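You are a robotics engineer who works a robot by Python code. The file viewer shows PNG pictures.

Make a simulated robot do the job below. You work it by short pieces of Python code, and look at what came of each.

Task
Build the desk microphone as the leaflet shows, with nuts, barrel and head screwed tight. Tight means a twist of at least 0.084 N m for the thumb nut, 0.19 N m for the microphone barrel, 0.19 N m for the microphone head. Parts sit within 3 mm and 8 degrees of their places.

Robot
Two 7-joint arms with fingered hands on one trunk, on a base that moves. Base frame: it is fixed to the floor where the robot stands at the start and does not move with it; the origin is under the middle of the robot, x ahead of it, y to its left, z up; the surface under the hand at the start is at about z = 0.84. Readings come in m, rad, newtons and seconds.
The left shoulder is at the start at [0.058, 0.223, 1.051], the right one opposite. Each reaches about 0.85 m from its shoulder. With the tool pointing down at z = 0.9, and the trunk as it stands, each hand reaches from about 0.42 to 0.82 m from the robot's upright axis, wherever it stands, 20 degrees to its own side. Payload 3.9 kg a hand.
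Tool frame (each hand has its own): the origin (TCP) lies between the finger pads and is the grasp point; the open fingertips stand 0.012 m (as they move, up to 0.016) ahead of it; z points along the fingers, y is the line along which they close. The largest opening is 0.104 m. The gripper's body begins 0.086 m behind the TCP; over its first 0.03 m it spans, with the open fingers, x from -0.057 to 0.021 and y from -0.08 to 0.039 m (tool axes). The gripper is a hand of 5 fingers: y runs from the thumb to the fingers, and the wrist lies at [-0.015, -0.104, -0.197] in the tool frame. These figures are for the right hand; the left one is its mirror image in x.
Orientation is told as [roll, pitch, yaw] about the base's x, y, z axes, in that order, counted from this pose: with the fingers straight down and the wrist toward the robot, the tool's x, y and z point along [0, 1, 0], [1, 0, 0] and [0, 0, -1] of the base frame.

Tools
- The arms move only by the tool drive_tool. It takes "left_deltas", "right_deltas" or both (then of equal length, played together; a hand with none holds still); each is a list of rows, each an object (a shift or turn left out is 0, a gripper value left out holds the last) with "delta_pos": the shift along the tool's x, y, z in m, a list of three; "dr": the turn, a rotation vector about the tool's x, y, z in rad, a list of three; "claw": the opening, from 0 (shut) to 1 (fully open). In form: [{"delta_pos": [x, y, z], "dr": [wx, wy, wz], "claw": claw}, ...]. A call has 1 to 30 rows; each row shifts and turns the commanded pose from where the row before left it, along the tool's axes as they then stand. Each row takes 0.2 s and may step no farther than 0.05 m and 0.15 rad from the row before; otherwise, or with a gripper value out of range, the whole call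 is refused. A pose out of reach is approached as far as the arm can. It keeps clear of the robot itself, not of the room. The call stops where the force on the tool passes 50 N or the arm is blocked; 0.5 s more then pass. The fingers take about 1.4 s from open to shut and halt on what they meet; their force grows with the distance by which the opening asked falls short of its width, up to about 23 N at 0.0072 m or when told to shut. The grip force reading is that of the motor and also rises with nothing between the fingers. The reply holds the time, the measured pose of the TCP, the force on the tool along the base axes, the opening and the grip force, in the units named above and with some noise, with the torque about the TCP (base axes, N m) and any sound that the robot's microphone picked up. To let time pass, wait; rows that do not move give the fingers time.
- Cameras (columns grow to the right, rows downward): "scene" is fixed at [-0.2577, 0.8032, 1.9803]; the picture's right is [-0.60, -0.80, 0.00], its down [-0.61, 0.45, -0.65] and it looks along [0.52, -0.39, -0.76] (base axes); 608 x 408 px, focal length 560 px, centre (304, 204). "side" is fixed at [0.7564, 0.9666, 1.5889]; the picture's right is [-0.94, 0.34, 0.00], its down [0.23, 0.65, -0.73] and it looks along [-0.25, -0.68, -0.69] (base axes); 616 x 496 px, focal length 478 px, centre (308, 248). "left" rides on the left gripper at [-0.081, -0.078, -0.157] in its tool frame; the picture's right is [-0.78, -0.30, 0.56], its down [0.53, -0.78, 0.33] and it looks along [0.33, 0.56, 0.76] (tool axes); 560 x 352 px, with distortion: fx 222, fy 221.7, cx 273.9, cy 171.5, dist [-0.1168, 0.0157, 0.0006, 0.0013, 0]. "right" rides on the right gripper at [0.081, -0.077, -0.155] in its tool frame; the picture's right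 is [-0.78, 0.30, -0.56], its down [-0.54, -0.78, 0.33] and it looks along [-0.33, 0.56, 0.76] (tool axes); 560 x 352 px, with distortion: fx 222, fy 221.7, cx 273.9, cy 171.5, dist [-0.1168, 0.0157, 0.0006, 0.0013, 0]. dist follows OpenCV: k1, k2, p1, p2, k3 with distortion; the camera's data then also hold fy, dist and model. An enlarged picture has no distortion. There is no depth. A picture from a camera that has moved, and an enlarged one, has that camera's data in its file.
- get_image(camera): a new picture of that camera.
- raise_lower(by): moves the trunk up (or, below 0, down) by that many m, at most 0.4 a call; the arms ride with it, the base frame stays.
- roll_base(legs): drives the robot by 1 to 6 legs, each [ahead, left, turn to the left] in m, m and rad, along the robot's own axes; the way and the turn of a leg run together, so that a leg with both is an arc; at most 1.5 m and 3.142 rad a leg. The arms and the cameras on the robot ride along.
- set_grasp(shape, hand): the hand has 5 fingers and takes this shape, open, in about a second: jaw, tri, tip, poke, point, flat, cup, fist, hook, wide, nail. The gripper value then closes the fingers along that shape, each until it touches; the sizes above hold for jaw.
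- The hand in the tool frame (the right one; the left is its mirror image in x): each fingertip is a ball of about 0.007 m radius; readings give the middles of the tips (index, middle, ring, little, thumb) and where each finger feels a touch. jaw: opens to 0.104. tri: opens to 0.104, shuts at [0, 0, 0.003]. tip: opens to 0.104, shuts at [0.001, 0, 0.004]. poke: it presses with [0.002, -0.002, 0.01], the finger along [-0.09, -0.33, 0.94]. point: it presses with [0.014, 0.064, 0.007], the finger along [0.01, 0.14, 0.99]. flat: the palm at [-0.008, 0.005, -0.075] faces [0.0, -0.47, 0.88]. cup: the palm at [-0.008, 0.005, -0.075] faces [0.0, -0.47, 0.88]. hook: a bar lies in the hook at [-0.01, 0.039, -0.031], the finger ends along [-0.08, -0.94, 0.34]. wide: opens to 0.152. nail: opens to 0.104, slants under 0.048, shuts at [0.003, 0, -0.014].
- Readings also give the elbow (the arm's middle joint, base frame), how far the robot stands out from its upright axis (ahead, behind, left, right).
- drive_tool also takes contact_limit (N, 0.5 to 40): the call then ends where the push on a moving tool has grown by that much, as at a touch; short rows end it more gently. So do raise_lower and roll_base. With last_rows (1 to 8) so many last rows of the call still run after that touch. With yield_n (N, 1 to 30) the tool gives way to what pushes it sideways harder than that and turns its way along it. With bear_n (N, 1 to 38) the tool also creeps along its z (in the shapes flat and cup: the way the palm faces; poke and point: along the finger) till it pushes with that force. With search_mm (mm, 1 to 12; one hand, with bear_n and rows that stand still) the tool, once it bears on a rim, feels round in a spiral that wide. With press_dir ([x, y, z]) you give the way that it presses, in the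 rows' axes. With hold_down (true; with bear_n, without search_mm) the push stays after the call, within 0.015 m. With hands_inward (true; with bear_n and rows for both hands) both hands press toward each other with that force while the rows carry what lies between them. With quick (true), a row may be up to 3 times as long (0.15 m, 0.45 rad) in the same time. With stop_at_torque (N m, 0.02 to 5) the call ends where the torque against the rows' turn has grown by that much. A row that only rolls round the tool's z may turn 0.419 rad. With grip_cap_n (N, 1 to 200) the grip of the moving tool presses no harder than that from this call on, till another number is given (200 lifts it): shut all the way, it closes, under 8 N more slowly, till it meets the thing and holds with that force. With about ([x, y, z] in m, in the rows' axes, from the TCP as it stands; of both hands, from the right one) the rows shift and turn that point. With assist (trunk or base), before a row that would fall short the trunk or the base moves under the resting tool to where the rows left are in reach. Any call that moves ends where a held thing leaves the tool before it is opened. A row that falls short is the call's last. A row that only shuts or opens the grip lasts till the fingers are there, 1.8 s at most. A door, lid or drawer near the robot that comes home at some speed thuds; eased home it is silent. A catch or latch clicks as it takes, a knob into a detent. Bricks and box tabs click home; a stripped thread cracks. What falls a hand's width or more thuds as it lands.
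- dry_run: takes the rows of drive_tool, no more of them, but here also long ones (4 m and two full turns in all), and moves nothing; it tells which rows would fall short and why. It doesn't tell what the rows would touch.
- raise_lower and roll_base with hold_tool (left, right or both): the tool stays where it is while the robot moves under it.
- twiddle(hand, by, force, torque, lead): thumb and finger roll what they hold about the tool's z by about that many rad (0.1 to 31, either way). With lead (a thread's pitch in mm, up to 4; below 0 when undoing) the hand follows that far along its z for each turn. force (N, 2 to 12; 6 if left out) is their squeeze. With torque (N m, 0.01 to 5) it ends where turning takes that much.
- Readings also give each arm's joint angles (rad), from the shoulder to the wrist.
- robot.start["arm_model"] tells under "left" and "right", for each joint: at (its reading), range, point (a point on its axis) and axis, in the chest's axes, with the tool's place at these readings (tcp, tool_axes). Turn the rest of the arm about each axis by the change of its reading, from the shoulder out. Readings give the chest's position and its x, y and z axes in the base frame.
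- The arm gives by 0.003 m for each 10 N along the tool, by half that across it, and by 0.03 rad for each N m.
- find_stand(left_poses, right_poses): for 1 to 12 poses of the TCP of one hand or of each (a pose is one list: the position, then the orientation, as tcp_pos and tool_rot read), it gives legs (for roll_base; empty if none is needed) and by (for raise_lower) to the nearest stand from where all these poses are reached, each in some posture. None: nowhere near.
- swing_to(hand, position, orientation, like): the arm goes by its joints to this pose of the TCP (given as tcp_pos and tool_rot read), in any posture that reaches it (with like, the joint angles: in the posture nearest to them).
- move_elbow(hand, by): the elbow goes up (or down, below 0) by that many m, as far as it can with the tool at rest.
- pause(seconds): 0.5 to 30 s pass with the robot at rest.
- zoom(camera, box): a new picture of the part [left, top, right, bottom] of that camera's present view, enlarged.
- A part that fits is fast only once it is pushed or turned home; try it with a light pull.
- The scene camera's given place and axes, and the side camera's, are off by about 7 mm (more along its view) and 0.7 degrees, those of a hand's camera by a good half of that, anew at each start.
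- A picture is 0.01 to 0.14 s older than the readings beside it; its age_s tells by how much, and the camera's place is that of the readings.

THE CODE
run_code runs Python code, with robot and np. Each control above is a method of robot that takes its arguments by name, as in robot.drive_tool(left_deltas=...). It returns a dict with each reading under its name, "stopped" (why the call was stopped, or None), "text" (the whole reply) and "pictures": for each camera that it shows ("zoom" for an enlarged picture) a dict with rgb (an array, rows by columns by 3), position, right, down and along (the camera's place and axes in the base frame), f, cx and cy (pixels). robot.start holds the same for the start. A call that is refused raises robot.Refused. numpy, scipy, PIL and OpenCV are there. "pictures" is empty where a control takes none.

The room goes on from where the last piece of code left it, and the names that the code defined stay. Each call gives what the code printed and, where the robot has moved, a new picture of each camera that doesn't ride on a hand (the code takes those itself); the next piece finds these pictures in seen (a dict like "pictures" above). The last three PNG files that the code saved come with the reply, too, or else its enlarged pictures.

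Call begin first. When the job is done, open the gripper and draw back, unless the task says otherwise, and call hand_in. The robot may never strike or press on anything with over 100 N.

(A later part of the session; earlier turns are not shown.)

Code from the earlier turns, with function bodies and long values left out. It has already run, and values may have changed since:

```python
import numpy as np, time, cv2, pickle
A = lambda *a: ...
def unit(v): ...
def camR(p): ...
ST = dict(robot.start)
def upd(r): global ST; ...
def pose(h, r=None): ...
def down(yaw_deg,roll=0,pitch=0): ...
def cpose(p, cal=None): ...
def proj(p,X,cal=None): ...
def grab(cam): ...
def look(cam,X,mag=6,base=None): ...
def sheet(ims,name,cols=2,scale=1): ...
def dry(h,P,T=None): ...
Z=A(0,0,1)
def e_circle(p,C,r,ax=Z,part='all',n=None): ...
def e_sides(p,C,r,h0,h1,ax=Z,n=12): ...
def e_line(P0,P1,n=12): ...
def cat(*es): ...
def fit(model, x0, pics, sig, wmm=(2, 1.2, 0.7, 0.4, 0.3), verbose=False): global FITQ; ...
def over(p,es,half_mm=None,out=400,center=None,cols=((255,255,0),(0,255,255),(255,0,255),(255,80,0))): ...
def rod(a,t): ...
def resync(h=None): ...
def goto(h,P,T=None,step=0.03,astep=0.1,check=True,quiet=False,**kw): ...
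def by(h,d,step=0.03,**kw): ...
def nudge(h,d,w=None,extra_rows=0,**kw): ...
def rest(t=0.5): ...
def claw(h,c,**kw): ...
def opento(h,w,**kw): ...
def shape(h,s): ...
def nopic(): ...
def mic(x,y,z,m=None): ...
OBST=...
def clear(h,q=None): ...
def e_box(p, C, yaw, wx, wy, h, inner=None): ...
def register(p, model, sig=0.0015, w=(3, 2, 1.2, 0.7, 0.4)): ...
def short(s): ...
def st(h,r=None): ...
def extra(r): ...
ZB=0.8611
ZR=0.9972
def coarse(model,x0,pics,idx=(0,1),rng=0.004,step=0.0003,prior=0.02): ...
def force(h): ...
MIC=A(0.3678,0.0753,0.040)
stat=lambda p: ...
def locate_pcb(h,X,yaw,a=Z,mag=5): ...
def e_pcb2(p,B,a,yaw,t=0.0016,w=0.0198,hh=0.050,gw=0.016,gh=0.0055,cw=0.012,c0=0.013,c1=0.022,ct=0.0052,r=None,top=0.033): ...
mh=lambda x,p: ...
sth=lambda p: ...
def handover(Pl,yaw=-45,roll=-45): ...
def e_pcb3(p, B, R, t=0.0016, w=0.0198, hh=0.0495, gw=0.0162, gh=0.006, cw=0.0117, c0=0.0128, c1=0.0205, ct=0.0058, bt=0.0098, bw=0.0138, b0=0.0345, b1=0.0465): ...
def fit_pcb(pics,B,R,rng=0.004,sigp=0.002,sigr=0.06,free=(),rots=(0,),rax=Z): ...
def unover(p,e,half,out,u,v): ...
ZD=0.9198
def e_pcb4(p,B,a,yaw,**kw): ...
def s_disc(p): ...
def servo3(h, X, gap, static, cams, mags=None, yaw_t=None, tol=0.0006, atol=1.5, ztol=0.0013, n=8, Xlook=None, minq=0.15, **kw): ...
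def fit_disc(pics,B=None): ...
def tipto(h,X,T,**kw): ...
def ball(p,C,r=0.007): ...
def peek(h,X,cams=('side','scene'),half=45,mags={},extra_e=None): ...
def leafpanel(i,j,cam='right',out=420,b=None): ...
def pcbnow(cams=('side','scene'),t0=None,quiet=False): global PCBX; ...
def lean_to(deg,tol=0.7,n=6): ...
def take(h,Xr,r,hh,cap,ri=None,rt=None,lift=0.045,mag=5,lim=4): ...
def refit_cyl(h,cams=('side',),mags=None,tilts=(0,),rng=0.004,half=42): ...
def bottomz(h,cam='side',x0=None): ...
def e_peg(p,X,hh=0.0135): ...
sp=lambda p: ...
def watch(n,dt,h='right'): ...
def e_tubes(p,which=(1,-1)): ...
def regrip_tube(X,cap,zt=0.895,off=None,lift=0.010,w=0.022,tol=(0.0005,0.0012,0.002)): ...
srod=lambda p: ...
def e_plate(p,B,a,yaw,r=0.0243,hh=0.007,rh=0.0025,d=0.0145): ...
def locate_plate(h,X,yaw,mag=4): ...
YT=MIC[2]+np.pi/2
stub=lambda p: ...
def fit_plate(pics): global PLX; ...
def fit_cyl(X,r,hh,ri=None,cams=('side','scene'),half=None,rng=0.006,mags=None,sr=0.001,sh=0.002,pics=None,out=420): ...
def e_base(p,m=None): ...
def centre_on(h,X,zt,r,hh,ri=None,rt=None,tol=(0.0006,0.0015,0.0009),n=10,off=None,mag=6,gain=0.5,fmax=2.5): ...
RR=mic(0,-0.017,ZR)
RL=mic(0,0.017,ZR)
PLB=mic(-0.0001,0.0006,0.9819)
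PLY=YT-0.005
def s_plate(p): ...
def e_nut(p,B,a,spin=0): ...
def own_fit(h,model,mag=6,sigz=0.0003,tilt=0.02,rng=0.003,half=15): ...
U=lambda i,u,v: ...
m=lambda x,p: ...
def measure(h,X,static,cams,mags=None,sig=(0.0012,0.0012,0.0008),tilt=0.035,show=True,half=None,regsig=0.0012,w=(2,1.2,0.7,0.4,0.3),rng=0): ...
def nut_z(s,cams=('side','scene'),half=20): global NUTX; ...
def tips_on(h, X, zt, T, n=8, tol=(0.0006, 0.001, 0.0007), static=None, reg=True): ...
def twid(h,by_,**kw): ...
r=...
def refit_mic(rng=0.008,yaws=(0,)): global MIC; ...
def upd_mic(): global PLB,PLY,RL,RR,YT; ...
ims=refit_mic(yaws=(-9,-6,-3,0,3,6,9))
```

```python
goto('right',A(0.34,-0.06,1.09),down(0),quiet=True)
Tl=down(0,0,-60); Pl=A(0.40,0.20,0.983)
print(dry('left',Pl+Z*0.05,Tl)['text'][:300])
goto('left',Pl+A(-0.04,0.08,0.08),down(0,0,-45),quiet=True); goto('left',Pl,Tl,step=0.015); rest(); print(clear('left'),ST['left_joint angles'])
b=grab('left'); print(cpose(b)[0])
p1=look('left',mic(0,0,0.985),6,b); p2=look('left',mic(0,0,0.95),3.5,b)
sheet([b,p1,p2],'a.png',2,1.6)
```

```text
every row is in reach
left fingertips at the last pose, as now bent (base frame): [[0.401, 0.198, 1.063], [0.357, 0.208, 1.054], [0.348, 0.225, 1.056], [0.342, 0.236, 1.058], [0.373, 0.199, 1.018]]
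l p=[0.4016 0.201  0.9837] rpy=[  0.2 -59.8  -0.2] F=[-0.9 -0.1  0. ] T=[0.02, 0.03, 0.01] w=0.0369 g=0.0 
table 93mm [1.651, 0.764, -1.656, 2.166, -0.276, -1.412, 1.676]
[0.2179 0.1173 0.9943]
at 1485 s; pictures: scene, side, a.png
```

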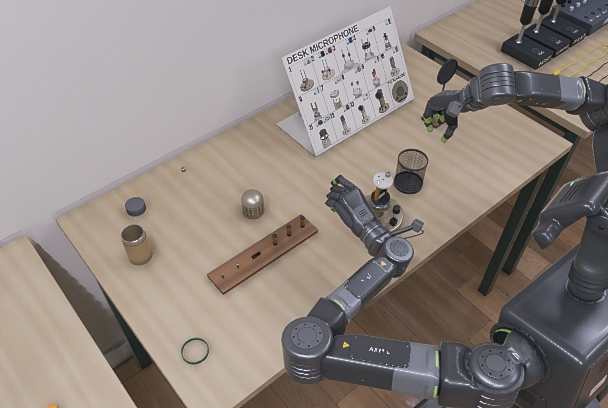

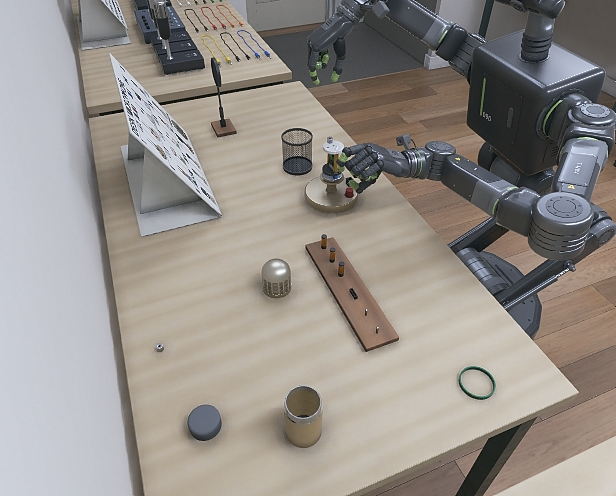

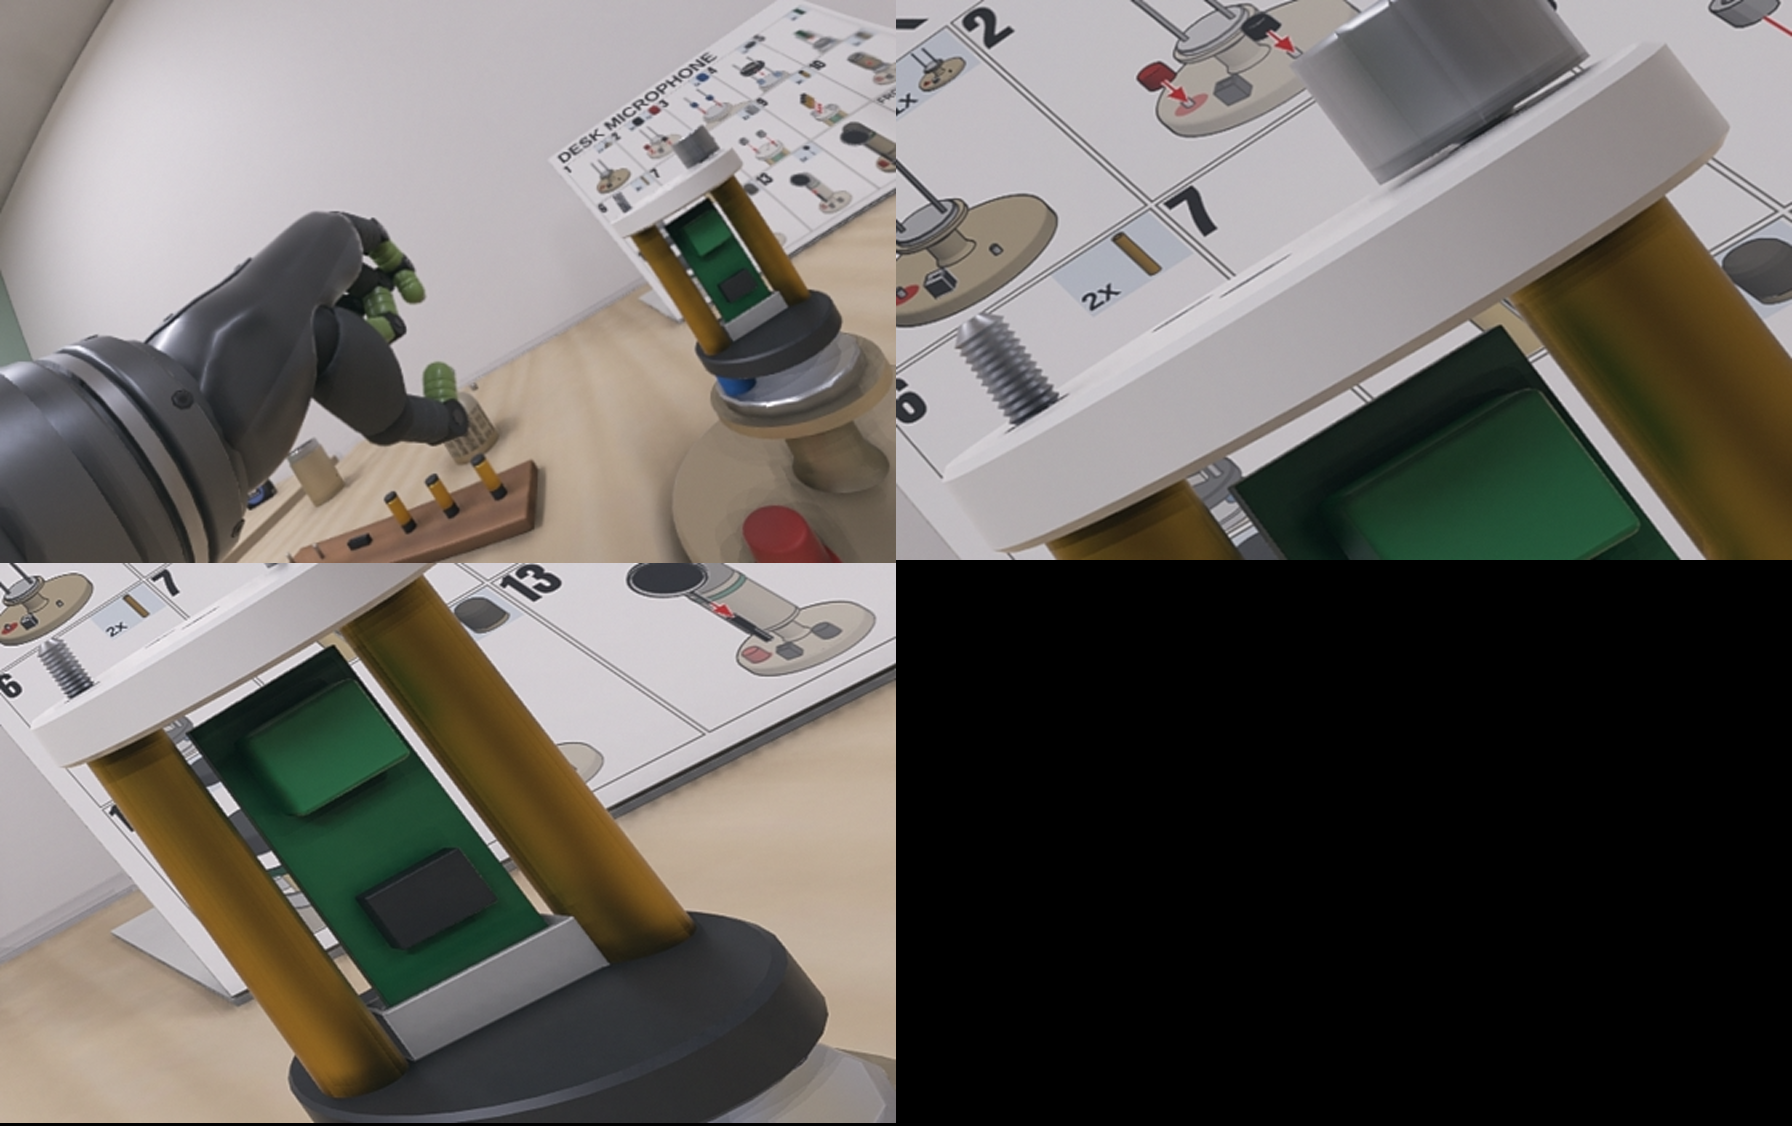

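```python
def upview(p,X,half,out=700):
    o,R=cpose(p); d=unit(X-o); ex=unit(np.cross(d,Z)); ey=np.cross(d,ex); s=np.linspace(-half,half,out)/1000
    G=X+s[None,:,None]*ex+s[:,None,None]*ey; uv=proj(p,G).astype(np.float32); return cv2.remap(p['rgb'],uv[...,0],uv[...,1],cv2.INTER_CUBIC)
Xn=mic(0,-0.017,0.992); pn=look('left',Xn,6,b); pr=look('left',mic(0,0.017,0.992),6,b)
ims=[upview(pn,Xn,14),upview(pr,mic(0,0.017,0.992),14)]
def pcbnow2(cams=('side','scene','left'),t0=(-7,-3.5,0,3.5,7),z1=0.047):
    X=mic(0,0,0.95); PS=[look(c,X,6 if c in('side','scene') else 3.5) for c in cams]; PS=[p for p in PS if p]
    stat=lambda p: cat(*[e_sides(p,mic(0,0.017*s,0),0.005,0.932,0.972,Z,10) for s in(1,-1)],e_circle(p,mic(0,0.0004,ZD+0.0065),0.0241,part='near'),e_circle(p,mic(0,0.0004,ZD+0.0005),0.0241,part='near'),e_circle(p,PLB+Z*0.0005,0.0243,part='near'))
    PS=[register(p,stat,0.002 if p['cam'] in('left','right') else 0.0003) for p in PS]
    occ=[(mic(0,0.017*s,0.9268),0.0053,0.055) for s in(1,-1)]+[(PLB,0.0246,0.007)]
    def vis(p,P):
        o,_=cpose(p); ok=np.ones(len(P),bool); s=np.linspace(0.0,0.06,40)
        Q=P[:,None]+((o-P)/np.linalg.norm(o-P,axis=1)[:,None])[:,None]*s[None,:,None]
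        for C,r,h in occ: ok&=~((np.linalg.norm(Q[...,:2]-C[:2],axis=2)<r)&(Q[...,2]>C[2])&(Q[...,2]<C[2]+h)).any(1)
        return ok&(P[:,2]>0.9355)
    res=[]
    for t in t0:
        def m0(x,p):
            R=rod(Z,MIC[2]+x[4])@rod(A(0,1,0),x[3]); return e_pcb3(p,mic(x[0],x[1],0.9271+x[2]),R,bt=0.0116,bw=0.0136)
        x=np.zeros(5); x[3]=np.radians(t); x[0]=-t*0.00006
        K={p['cam']:vis(p,m0(x,p)[0]) for p in PS}
        m=lambda x,p,K=K: (lambda e:(e[0][K[p['cam']]],e[1][K[p['cam']]]))(m0(x,p))
        x=fit(m,x,PS,[0.0004,0.0005,0.0002,0.025,0.02],(1,0.7,0.4,0.3)); res.append((sum(FITQ),list(FITQ),x,m))
    res.sort(key=lambda r:-r[0]); _,q,x,m=res[0]; global PCBX; PCBX=x
    print(' pcb bottom',(x[:3]*1000).round(1),'lean to +x',np.degrees(x[3]).round(1),q,[(round(r[0],2),np.degrees(r[2][3]).round(1)) for r in res])
    return [over(p,[m(x,p)],34,480,center=X) for p in PS]
sheet(ims,'a.png',2)
sheet(pcbnow2(),'b.png',3)
```

```text
pcb bottom [ 0.2 -0.3  0.5] lean to +x 0.6 [0.71, 0.75, 0.66] [(2.12, np.float64(0.6)), (2.1, np.float64(0.2)), (1.29, np.float64(-1.7)), (0.82, np.float64(6.5)), (0.72, np.float64(-6.9))]
at 1485 s; pictures: a.png, b.png
```

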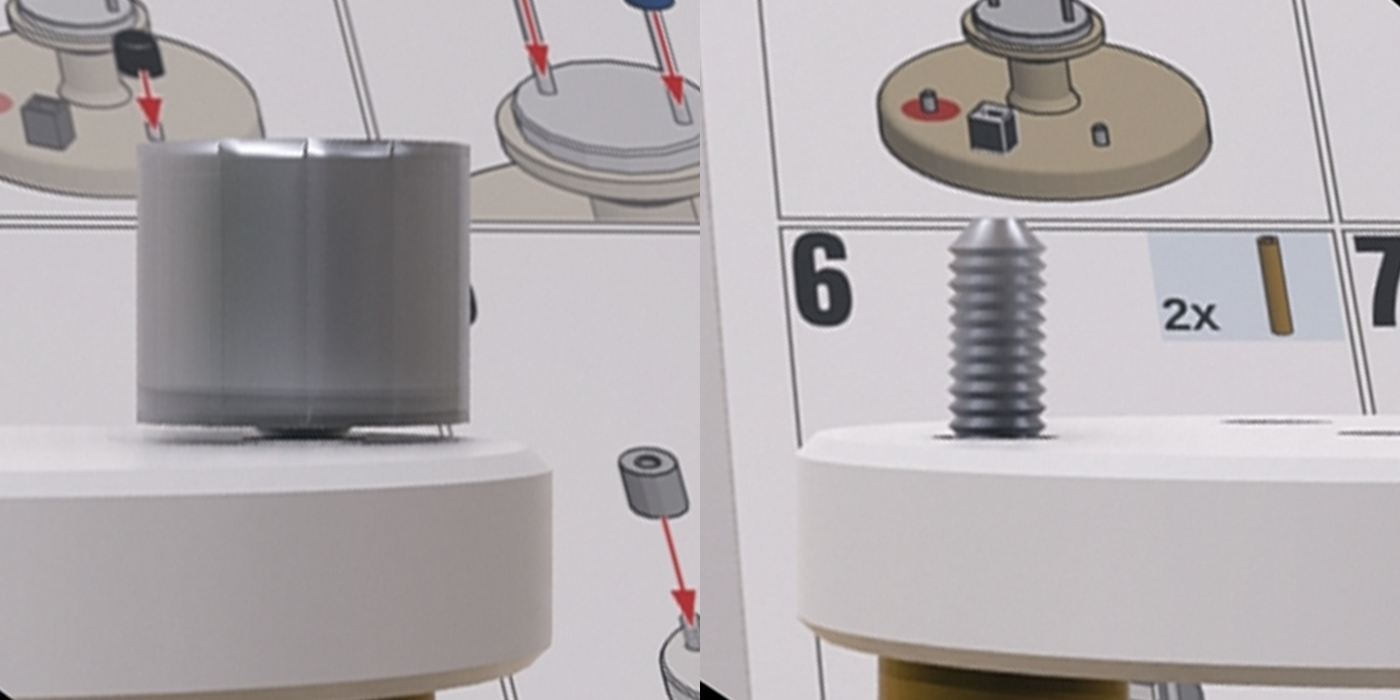

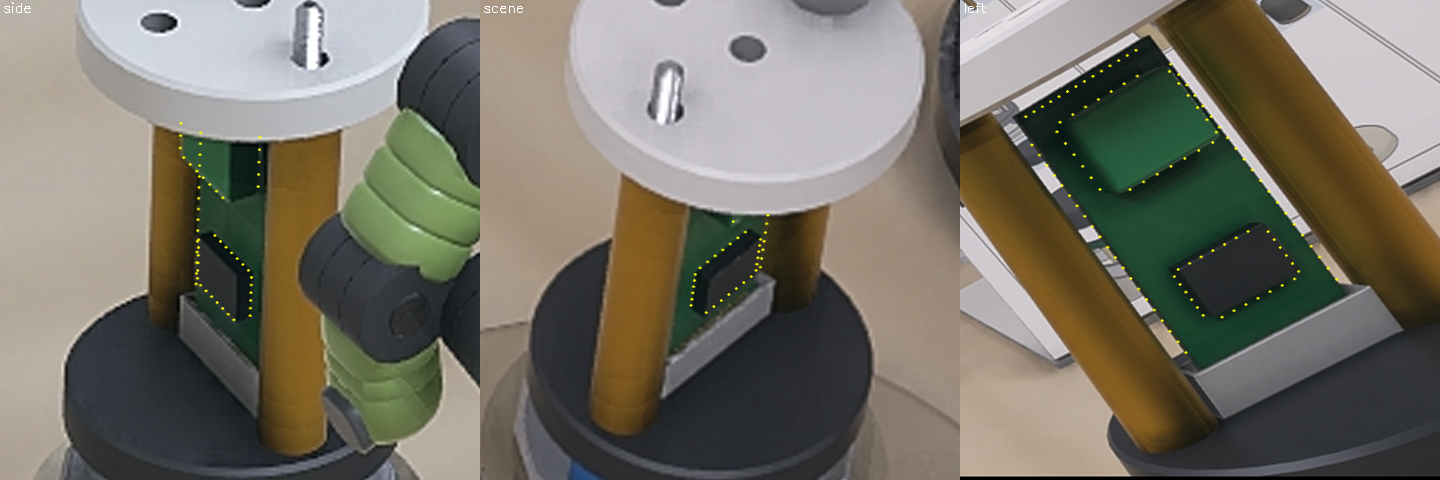

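```python
print(ST['right_shape'],np.array(ST['right_fingertips'])[[0,4]])
shape('right','tip'); opento('right',0.021); rest(); print(np.array(ST['right_fingertips'])[[0,4]])
T=down(5)
goto('right',A(RR[0],RR[1],1.03),T,step=0.015,quiet=True); goto('right',A(RR[0],RR[1],1.012),T,step=0.008,quiet=True)
goto('right',A(RR[0],RR[1],1.003),T,step=0.002,quiet=True,contact_limit=2)
tips_on('right',mic(-0.0003,-0.0168,0.995),0.9972,T); print(st('right'),ST.get('right_touch'))
def lview(s=-1,half=16,out=560): 
    X=mic(0,0.017*s,0.994); return upview(look('left',X,5),X,half,out)
sheet([lview()]+peek('right',RR,('scene','right'),half=28,mags={'right':5}),'a.png',3)
```

```text
tip [[-0.0005  0.0222  0.0045]
 [-0.001  -0.0232  0.0034]]
[[ 0.0009  0.0173  0.004 ]
 [-0.0004 -0.0189  0.0031]]
 tips err [[1.2, -1.5, 3.2], [-0.9, -0.2, 0.9], [2.1, 1.2, -0.3], [-1.4, -0.2, -0.1], [-1.3, -0.4, 0.0], [0.8, 0.6, 0.3], [0.4, 1.5, -1.1], [1.8, -0.9, 1.3]] 0.47 [-0.7  1.3  1. ]
r p=[0.3714 0.0544 1.0022] rpy=[-0.2  0.1  5. ] F=[-0.3 -0.2  0.1] T=[-0.02, -0.04, -0.01] w=0.0225 g=0.1 None
at 1501 s; pictures: scene, side, a.png
```

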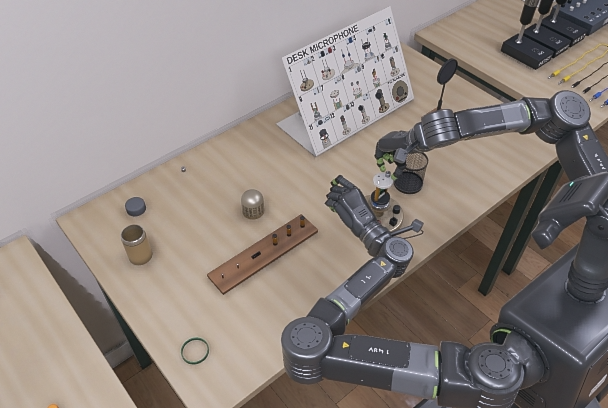

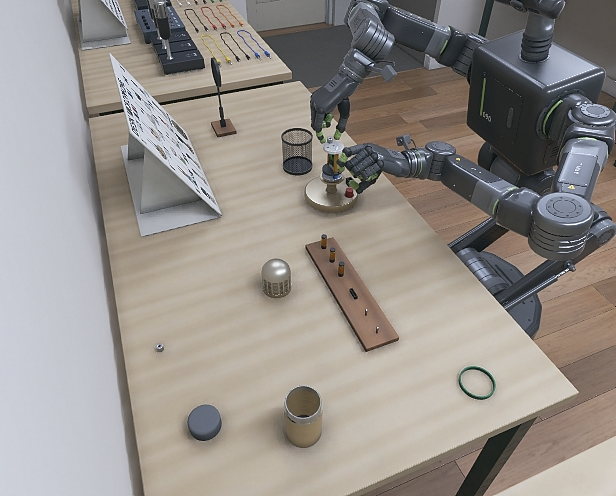

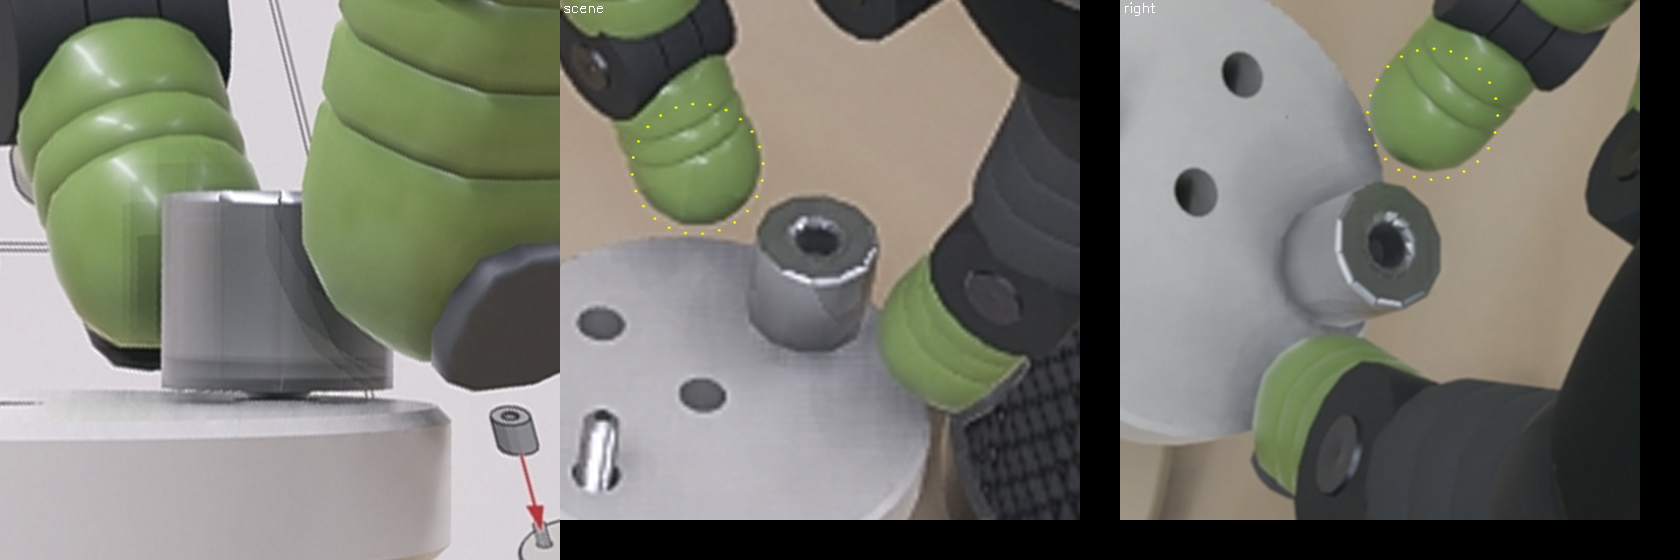

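```python
P,T=pose('right')
for k in range(4):
    r=robot.zoom(camera='right',box=[250,150,350,213]); p=r['pictures']['zoom']
    print([k for k in r if k not in('pictures','text')][:8], (T.T@(np.array(p['position'])-P)*1000).round(2), (T.T@camR(p)).round(3)[:,2],p['cx'],p['cy'],p['f'])
for k in range(3):
    r=robot.get_image(camera='right'); p=r['pictures']['right']; print((T.T@(np.array(p['position'])-P)*1000).round(2),(T.T@camR(p)).round(4)[:,2])
for k in range(4):
    rest(); P,T=pose('right'); p=robot.get_image(camera='right')['pictures']['right']; print(P,(T.T@(np.array(p['position'])-P)*1000).round(2),(T.T@camR(p)).round(4)[:,2])
nopic()
```

```text
['stopped', '5.46 times; it has an f, cx and cy of its own'] [  81.81  -76.8  -154.67] [-0.333  0.555  0.762] 134.2 119.5 1212.3
['stopped', '5.46 times; it has an f, cx and cy of its own'] [  81.81  -76.8  -154.67] [-0.333  0.555  0.762] 134.2 119.5 1212.3
['stopped', '5.46 times; it has an f, cx and cy of its own'] [  81.81  -76.8  -154.67] [-0.333  0.555  0.762] 134.2 119.5 1212.3
['stopped', '5.46 times; it has an f, cx and cy of its own'] [  81.81  -76.8  -154.67] [-0.333  0.555  0.762] 134.2 119.5 1212.3
[  81.81  -76.8  -154.67] [-0.333   0.5553  0.7621]
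[  81.81  -76.8  -154.67] [-0.333   0.5553  0.7621]
[  81.81  -76.8  -154.67] [-0.333   0.5553  0.7621]
[0.3714 0.0543 1.0021] [  81.75  -76.95 -154.77] [-0.332   0.5559  0.7621]
[0.3714 0.0543 1.0021] [  81.75  -76.95 -154.77] [-0.332   0.5558  0.7622]
[0.3714 0.0544 1.0021] [  81.81  -76.8  -154.77] [-0.333   0.5552  0.7622]
[0.3714 0.0544 1.0021] [  81.81  -76.8  -154.77] [-0.333   0.5552  0.7622]
at 1503 s; pictures: scene, side, a.png
```

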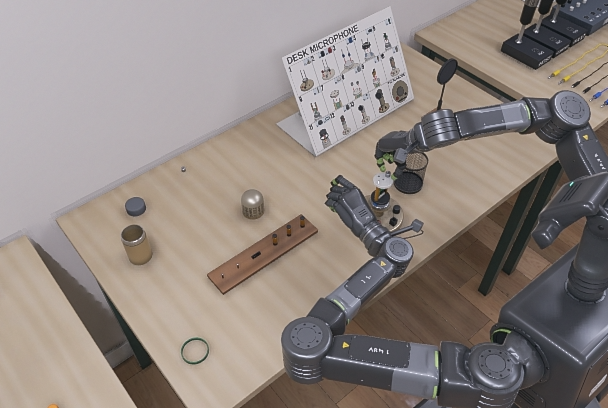

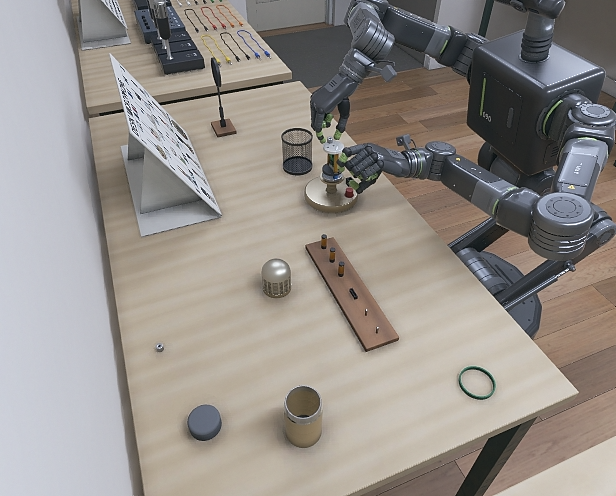

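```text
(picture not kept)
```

```python
nudge('right',A(0,0.0005,-0.0005)); rest(); print(st('right'))
im0=lview()
r=twid('right',3.0,force=5)
sheet([im0,lview()]+peek('right',RR,('right',),half=28,mags={'right':5}),'a.png',3)
```

```text
r p=[0.3717 0.057  0.9998] rpy=[-0.2  0.1  5. ] F=[0.  0.1 0.1] T=[0.01, -0.02, -0.04] w=0.0225 g=0.0
dt 13.1 r p=[0.3718 0.0569 0.9998] rpy=[-0.2  0.1  4.9] F=[-0.3  0.2  0.2] T=[-0.06, -0.01, 0.01] w=0.0146 g=0.2
   fingers rolled: 2.95 | strokes: 5
at 1517 s; pictures: scene, side, a.png
```

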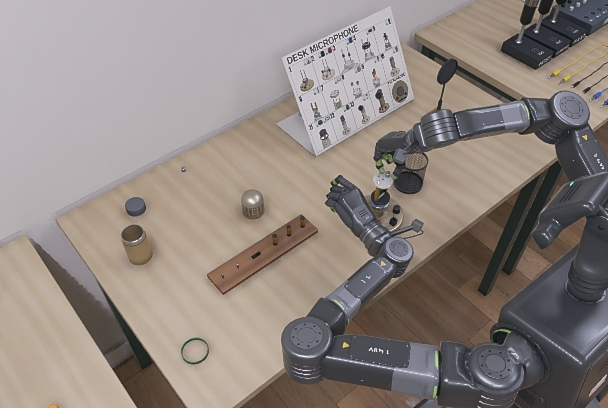

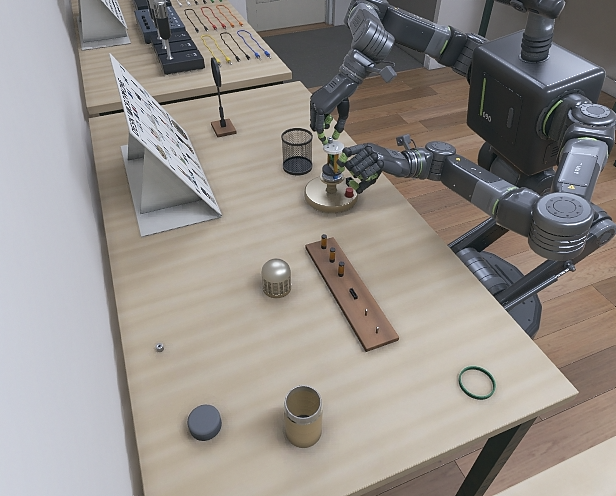

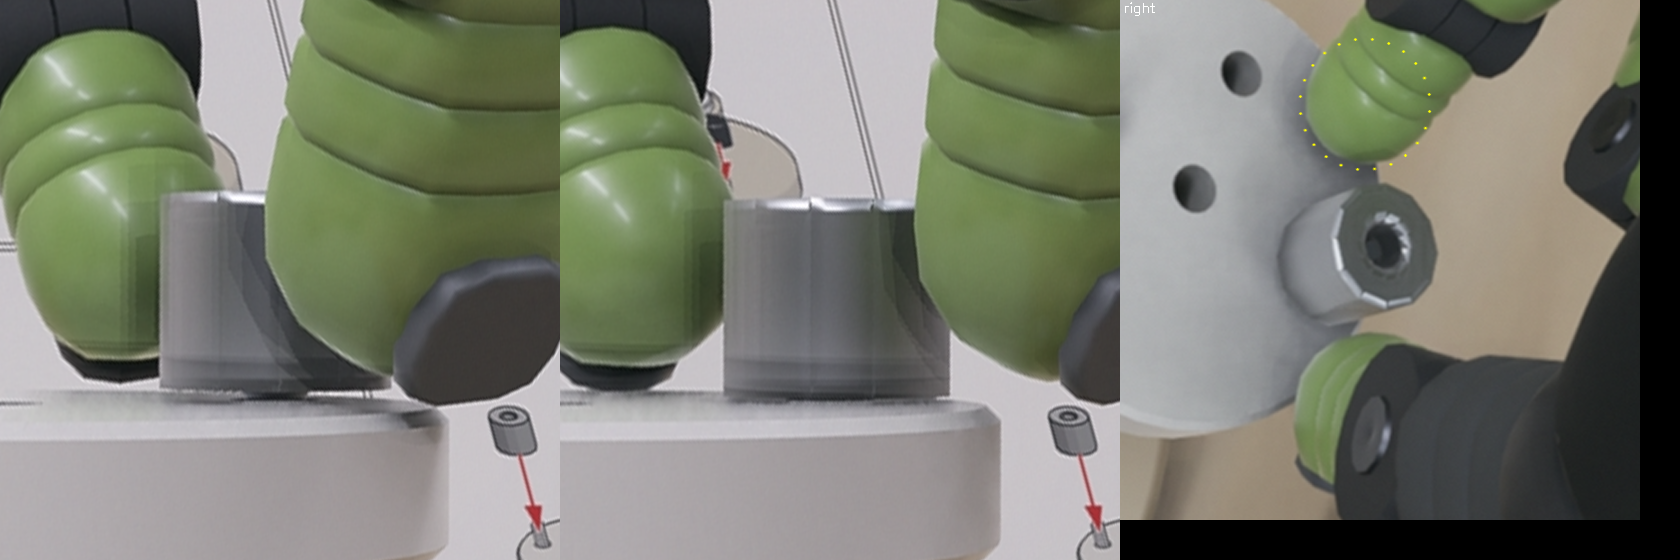

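```python
def nutphase(s,h='right',x0=None):
    # corners of the nut's twelve-sided top in the hand camera
    X=mic(0,0.017*s,0.9889+0.0108); p=look(h,X,6); p=register(p,s_plate,(0.0015,0.0015,0.0004))
    def m(x,p):
        t=x[3]+np.arange(13)*np.pi/6; V=X+x[:3]+0.0065*np.c_[np.cos(t),np.sin(t),0*t]
        return cat(*[e_line(V[i],V[i+1],6) for i in range(12)],e_circle(p,X+x[:3],0.0031,n=20))
    best=None
    for ph in np.radians([0,7.5,15,22.5]):
        x=coarse(m,A(0,0,0,ph),[p],rng=0.002,step=0.0002); x=fit(m,x,[p],[0.0005,0.0005,0.0002,0.1],(0.5,0.3,0.2))
        if best is None or FITQ[0]>best[0]: best=(FITQ[0],x)
    q,x=best; print(' phase',round(np.degrees(x[3])%30,1),q); return over(p,[m(x,p)],12,420)
r=twid('right',3.0,force=6)
sheet([lview(),nutphase(-1)],'a.png',3)
```

```text
dt 10.6 r p=[0.3718 0.0569 0.9999] rpy=[-0.2  0.1  4.9] F=[-1.5 -0.3  0.5] T=[0.02, 0.04, -0.02] w=0.0197 g=0.1 STOP=it turns too hard, or the strokes slip, at about 0.05 N m
   fingers rolled: 2.74 | strokes: 4
 phase 28.1 0.68
at 1528 s; pictures: scene, side, a.png
```

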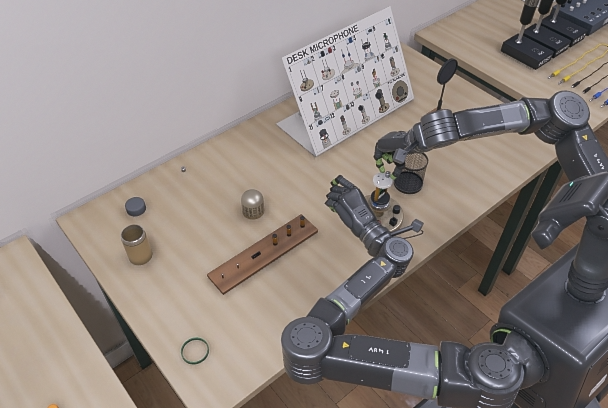

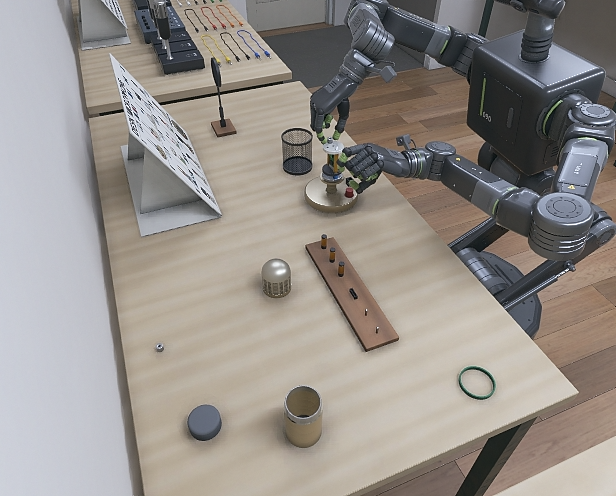

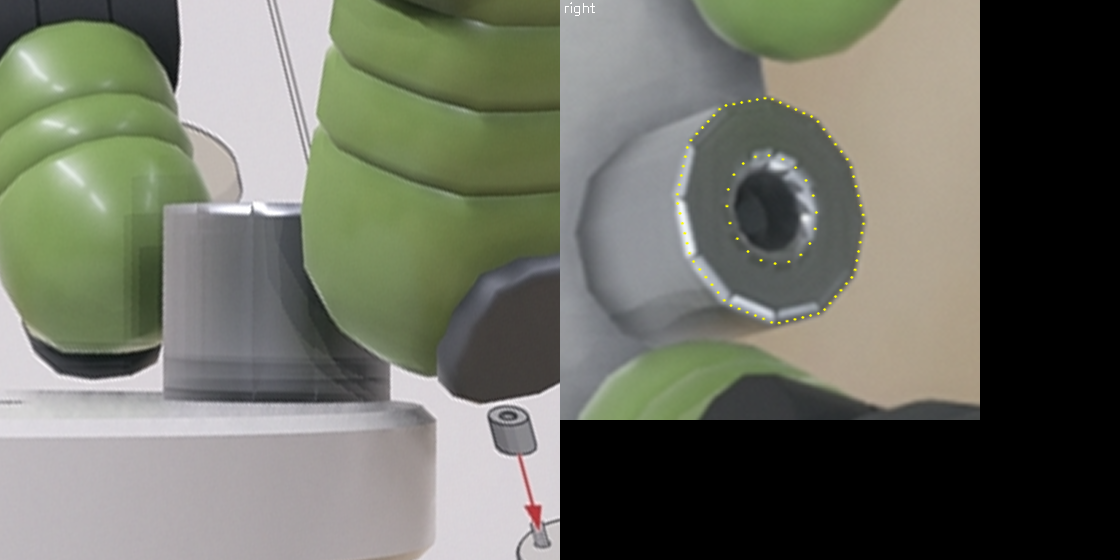

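```python
ims=[]
for f in(8,10,12):
    r=twid('right',0.5,force=f); ims.append(nutphase(-1))
sheet(ims+[lview(out=420)],'a.png',4)
```

```text
dt 7.2 r p=[0.3717 0.0569 1.    ] rpy=[-0.2  0.1  5. ] F=[-1.   0.2  0.6] T=[-0.02, -0.02, 0.02] w=0.0113 g=0.1
   fingers rolled: 0.471 | strokes: 2
 phase 26.1 0.65
dt 7.2 r p=[0.3718 0.057  0.9999] rpy=[-0.2  0.1  5. ] F=[-1.4  0.1  1.1] T=[0.01, -0.02, 0.0] w=0.0134 g=0.1 STOP=it turns too hard, or the strokes slip, at about 0.03 N m
   fingers rolled: 0.489 | strokes: 2
 phase 23.6 0.62
dt 8.5 r p=[0.3718 0.0569 0.9999] rpy=[-0.2  0.1  4.9] F=[-1.1 -0.4  0.6] T=[0.04, 0.02, 0.0] w=0.0106 g=0.1 STOP=it turns too hard, or the strokes slip, at about 0.03 N m
   fingers rolled: 0.489 | strokes: 3
 phase 20.5 0.64
at 1551 s; pictures: scene, side, a.png
```

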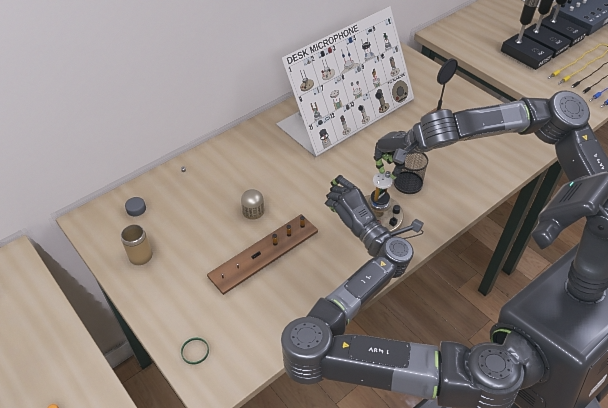

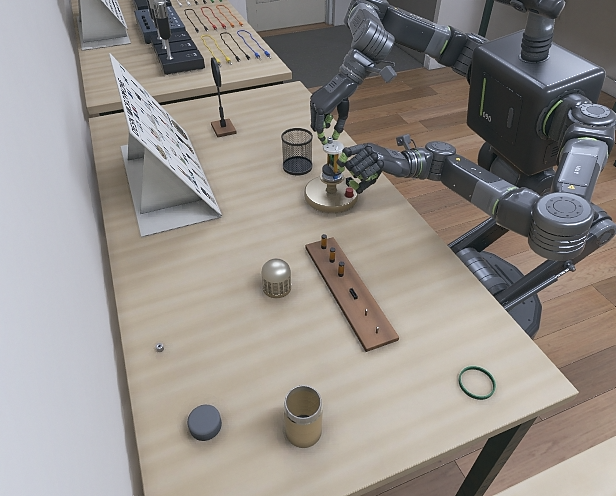

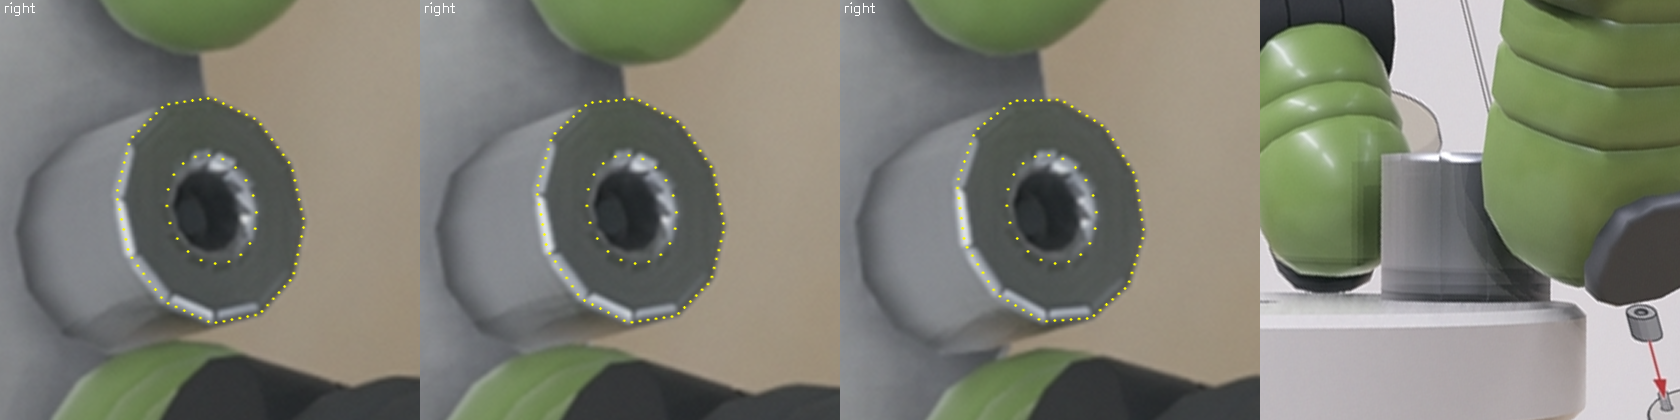

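```python
def ft(h,n=8):
    Ts=[];Fs=[]
    for k in range(n):
        r=upd(robot.drive_tool(**{h+'_deltas':[{}]})); Ts.append(r[h+'_ft_torque']); Fs.append(r.get(h+'_mean force',r[h+'_contact_force']))
        if r['stopped']: print('  stop',short(r['stopped']))
    return np.mean(Fs,0),np.mean(Ts,0),np.std(Ts,0)
shape('right','tip') if False else None
opento('right',0.021); rest(); print(np.array(ST['right_fingertips'])[[0,4]])
t0=ST['time']; F,Tq,s=ft('right',24); print(F,Tq,s,ST['time']-t0)
sheet([lview(),nutphase(-1)]+peek('right',RR,('right',),half=28,mags={'right':5}),'a.png',3)
```

```text
[[ 0.0001  0.0181  0.0035]
 [ 0.0002 -0.0184  0.0023]]
[ 0.0333  0.01   -0.0658] [0.0013 0.0029 0.0004] [0.0164 0.0205 0.0154] 7.099999999999909
 phase 22.5 0.63
at 1560 s; pictures: scene, side, a.png
```

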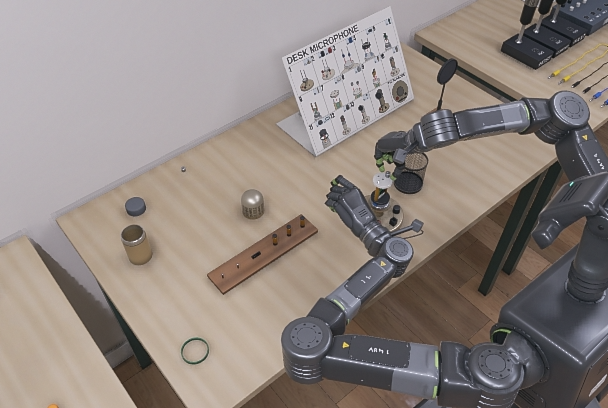

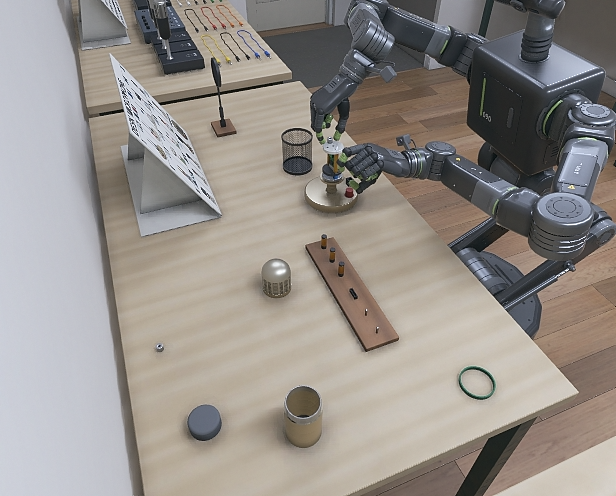

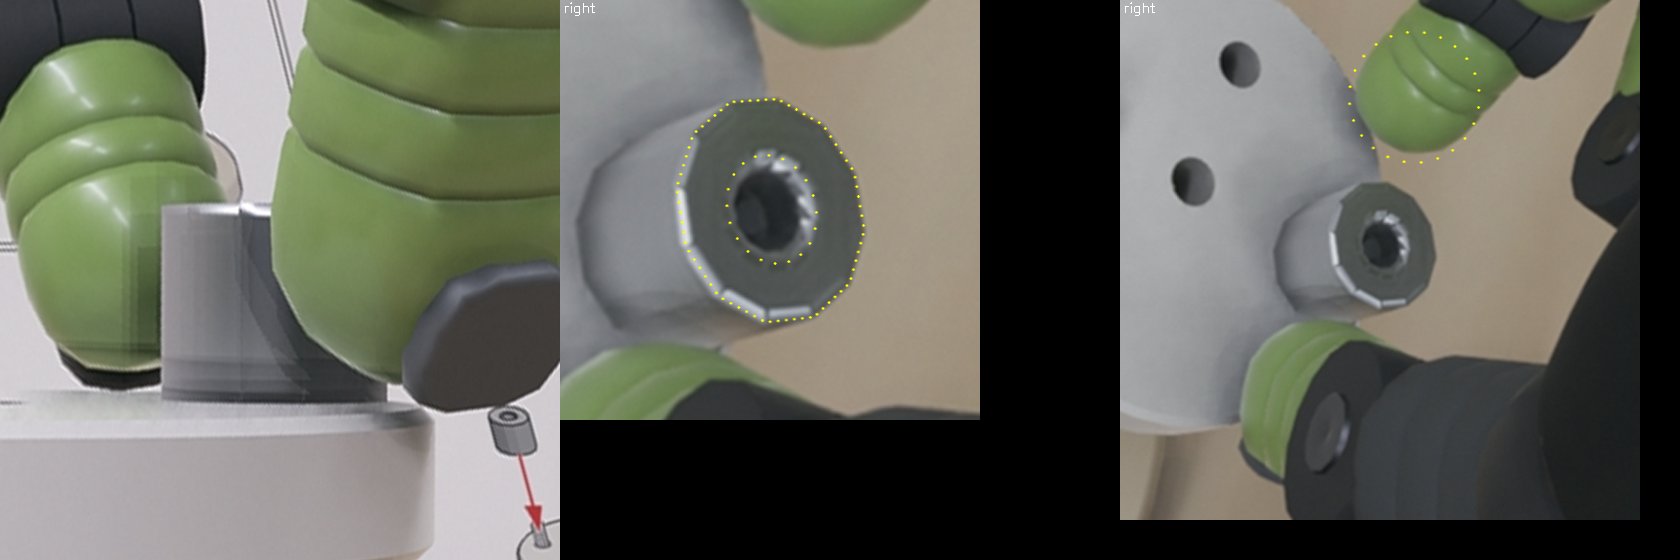

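```python
resync('right'); nudge('right',A(0,-0.0006,0.0003)); rest()
claw('right',0,grip_cap_n=14); rest(); print(st('right'),ST.get('right_touch'))
def turn_steps(h,n,deg=4,Tmax=0.10,Fmax=7,ns=5,k=0.00012,ax=None):
    out=[]
    for i in range(n):
        F=force(h); lat=np.clip(F*k,-0.0006,0.0006)*A(1,1,1); lat[np.abs(F)<1.0]=0
        r=nudge(h,lat,A(0,0,-np.radians(deg)))
        if r['stopped']: print(short(r['stopped'])); break
        F,Tq,s=ft(h,ns); t=ST.get(h+'_touch') or [None]*5
        print(f"yaw {np.degrees(ST[h+'_tool_rot'][2]):.1f} Tz {Tq[2]:.3f} F {F.round(1)} w {ST[h+'_grip_width']} g {ST[h+'_finger_force']}",[None if a is None else (np.array(a)*1000).round(1).tolist() for a in t],extra(r))
        out.append(Tq[2])
        if Tq[2]>Tmax or np.linalg.norm(F)>Fmax or ST[h+'_grip_width']<0.004: break
    return out
o=turn_steps('right',8)
sheet([lview(),nutphase(-1)]+peek('right',RR,('right',),half=28,mags={'right':5}),'a.png',3)
```

```text
r p=[0.3741 0.0528 1.0002] rpy=[0.  0.1 4.8] F=[ 2.7 -2.9  0. ] T=[0.0, -0.03, 0.01] w=0.0058 g=14.0 [[0.0012, 0.0035, 0.0033], None, None, None, [-0.0033, -0.0049, 0.001]]
  stop stopped in row 1 (right hand): the held thing left the tool
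yaw 0.9 Tz 0.008 F [ 3.4 -0.4  0. ] w 0.0 g 13.7 [None, None, None, None, None] 
 phase 19.1 0.12
at 1566 s; pictures: scene, side, a.png
```

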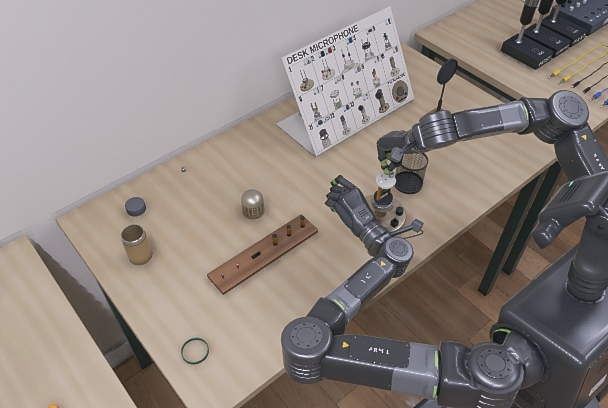

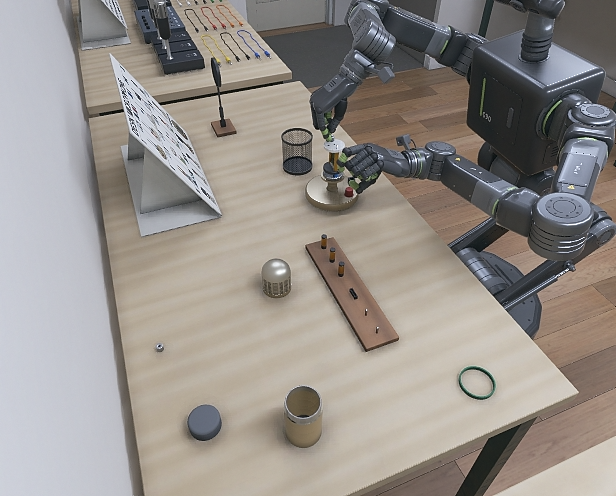

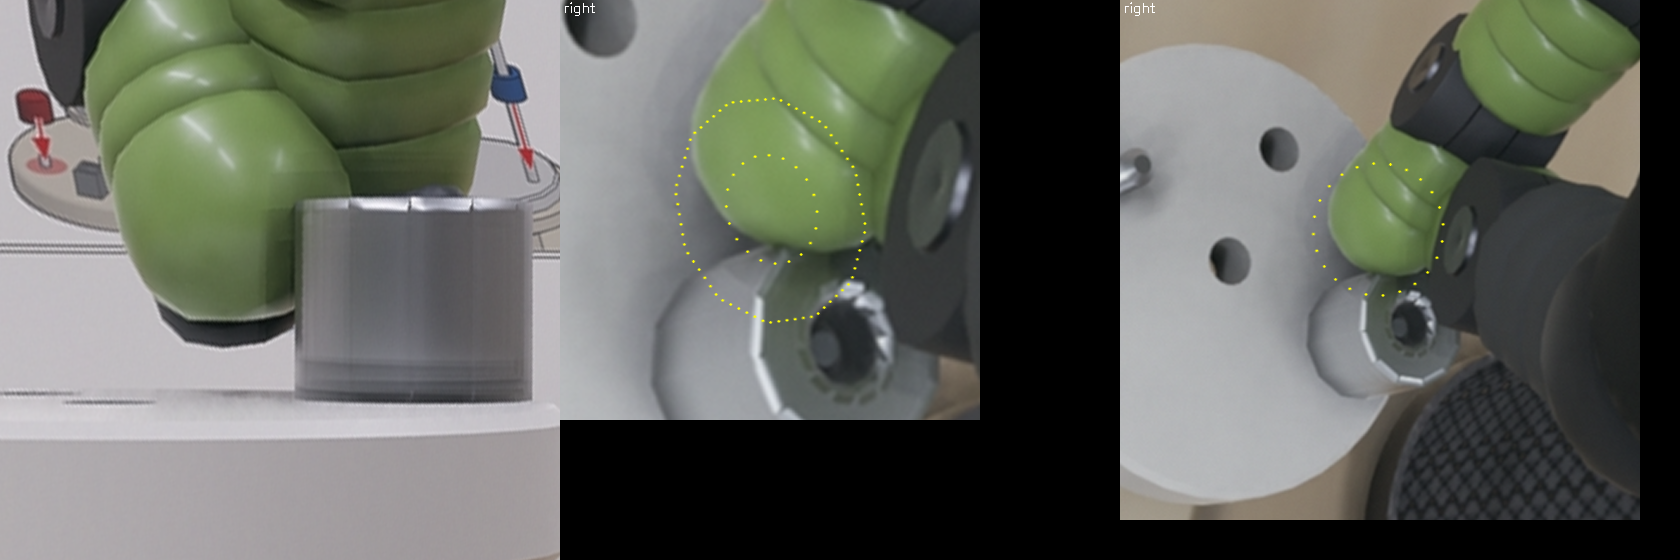

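```python
resync('right'); print(st('right'))
by('right',A(0.002,0,0.03),0.004,quiet=True); rest(); print(st('right'))
opento('right',0.021); by('right',A(0,0,0.03),0.01,quiet=True); rest()
ims=refit_mic(rng=0.012,yaws=(-12,-9,-6,-3,0,3,6,9,12))
sheet(ims,'a.png',4); sheet(pcbnow2(),'b.png',3)
```

```text
r p=[0.3731 0.0545 1.0015] rpy=[ 0.1 -0.1  0.9] F=[ 3.1 -0.2  0.2] T=[0.0, -0.03, 0.02] w=0.0 g=13.7
r p=[0.3749 0.054  1.0313] rpy=[ 0.1 -0.1  1. ] F=[0.2 0.1 0.2] T=[-0.02, -0.01, -0.02] w=0.0 g=13.8
MIC [ 0.3652  0.0666 -0.0229] moved [-4.3 -5.4] -6.5 [0.5, 0.66, 0.76, 0.74]
 pcb bottom [ 0.6 -0.3  0.1] lean to +x -7.7 [0.42, 0.68, 0.51] [(1.61, np.float64(-7.7)), (1.11, np.float64(-3.3)), (0.93, np.float64(-0.6)), (0.8, np.float64(6.8)), (0.73, np.float64(3.1))]
at 1573 s; pictures: scene, side, a.png, b.png
```

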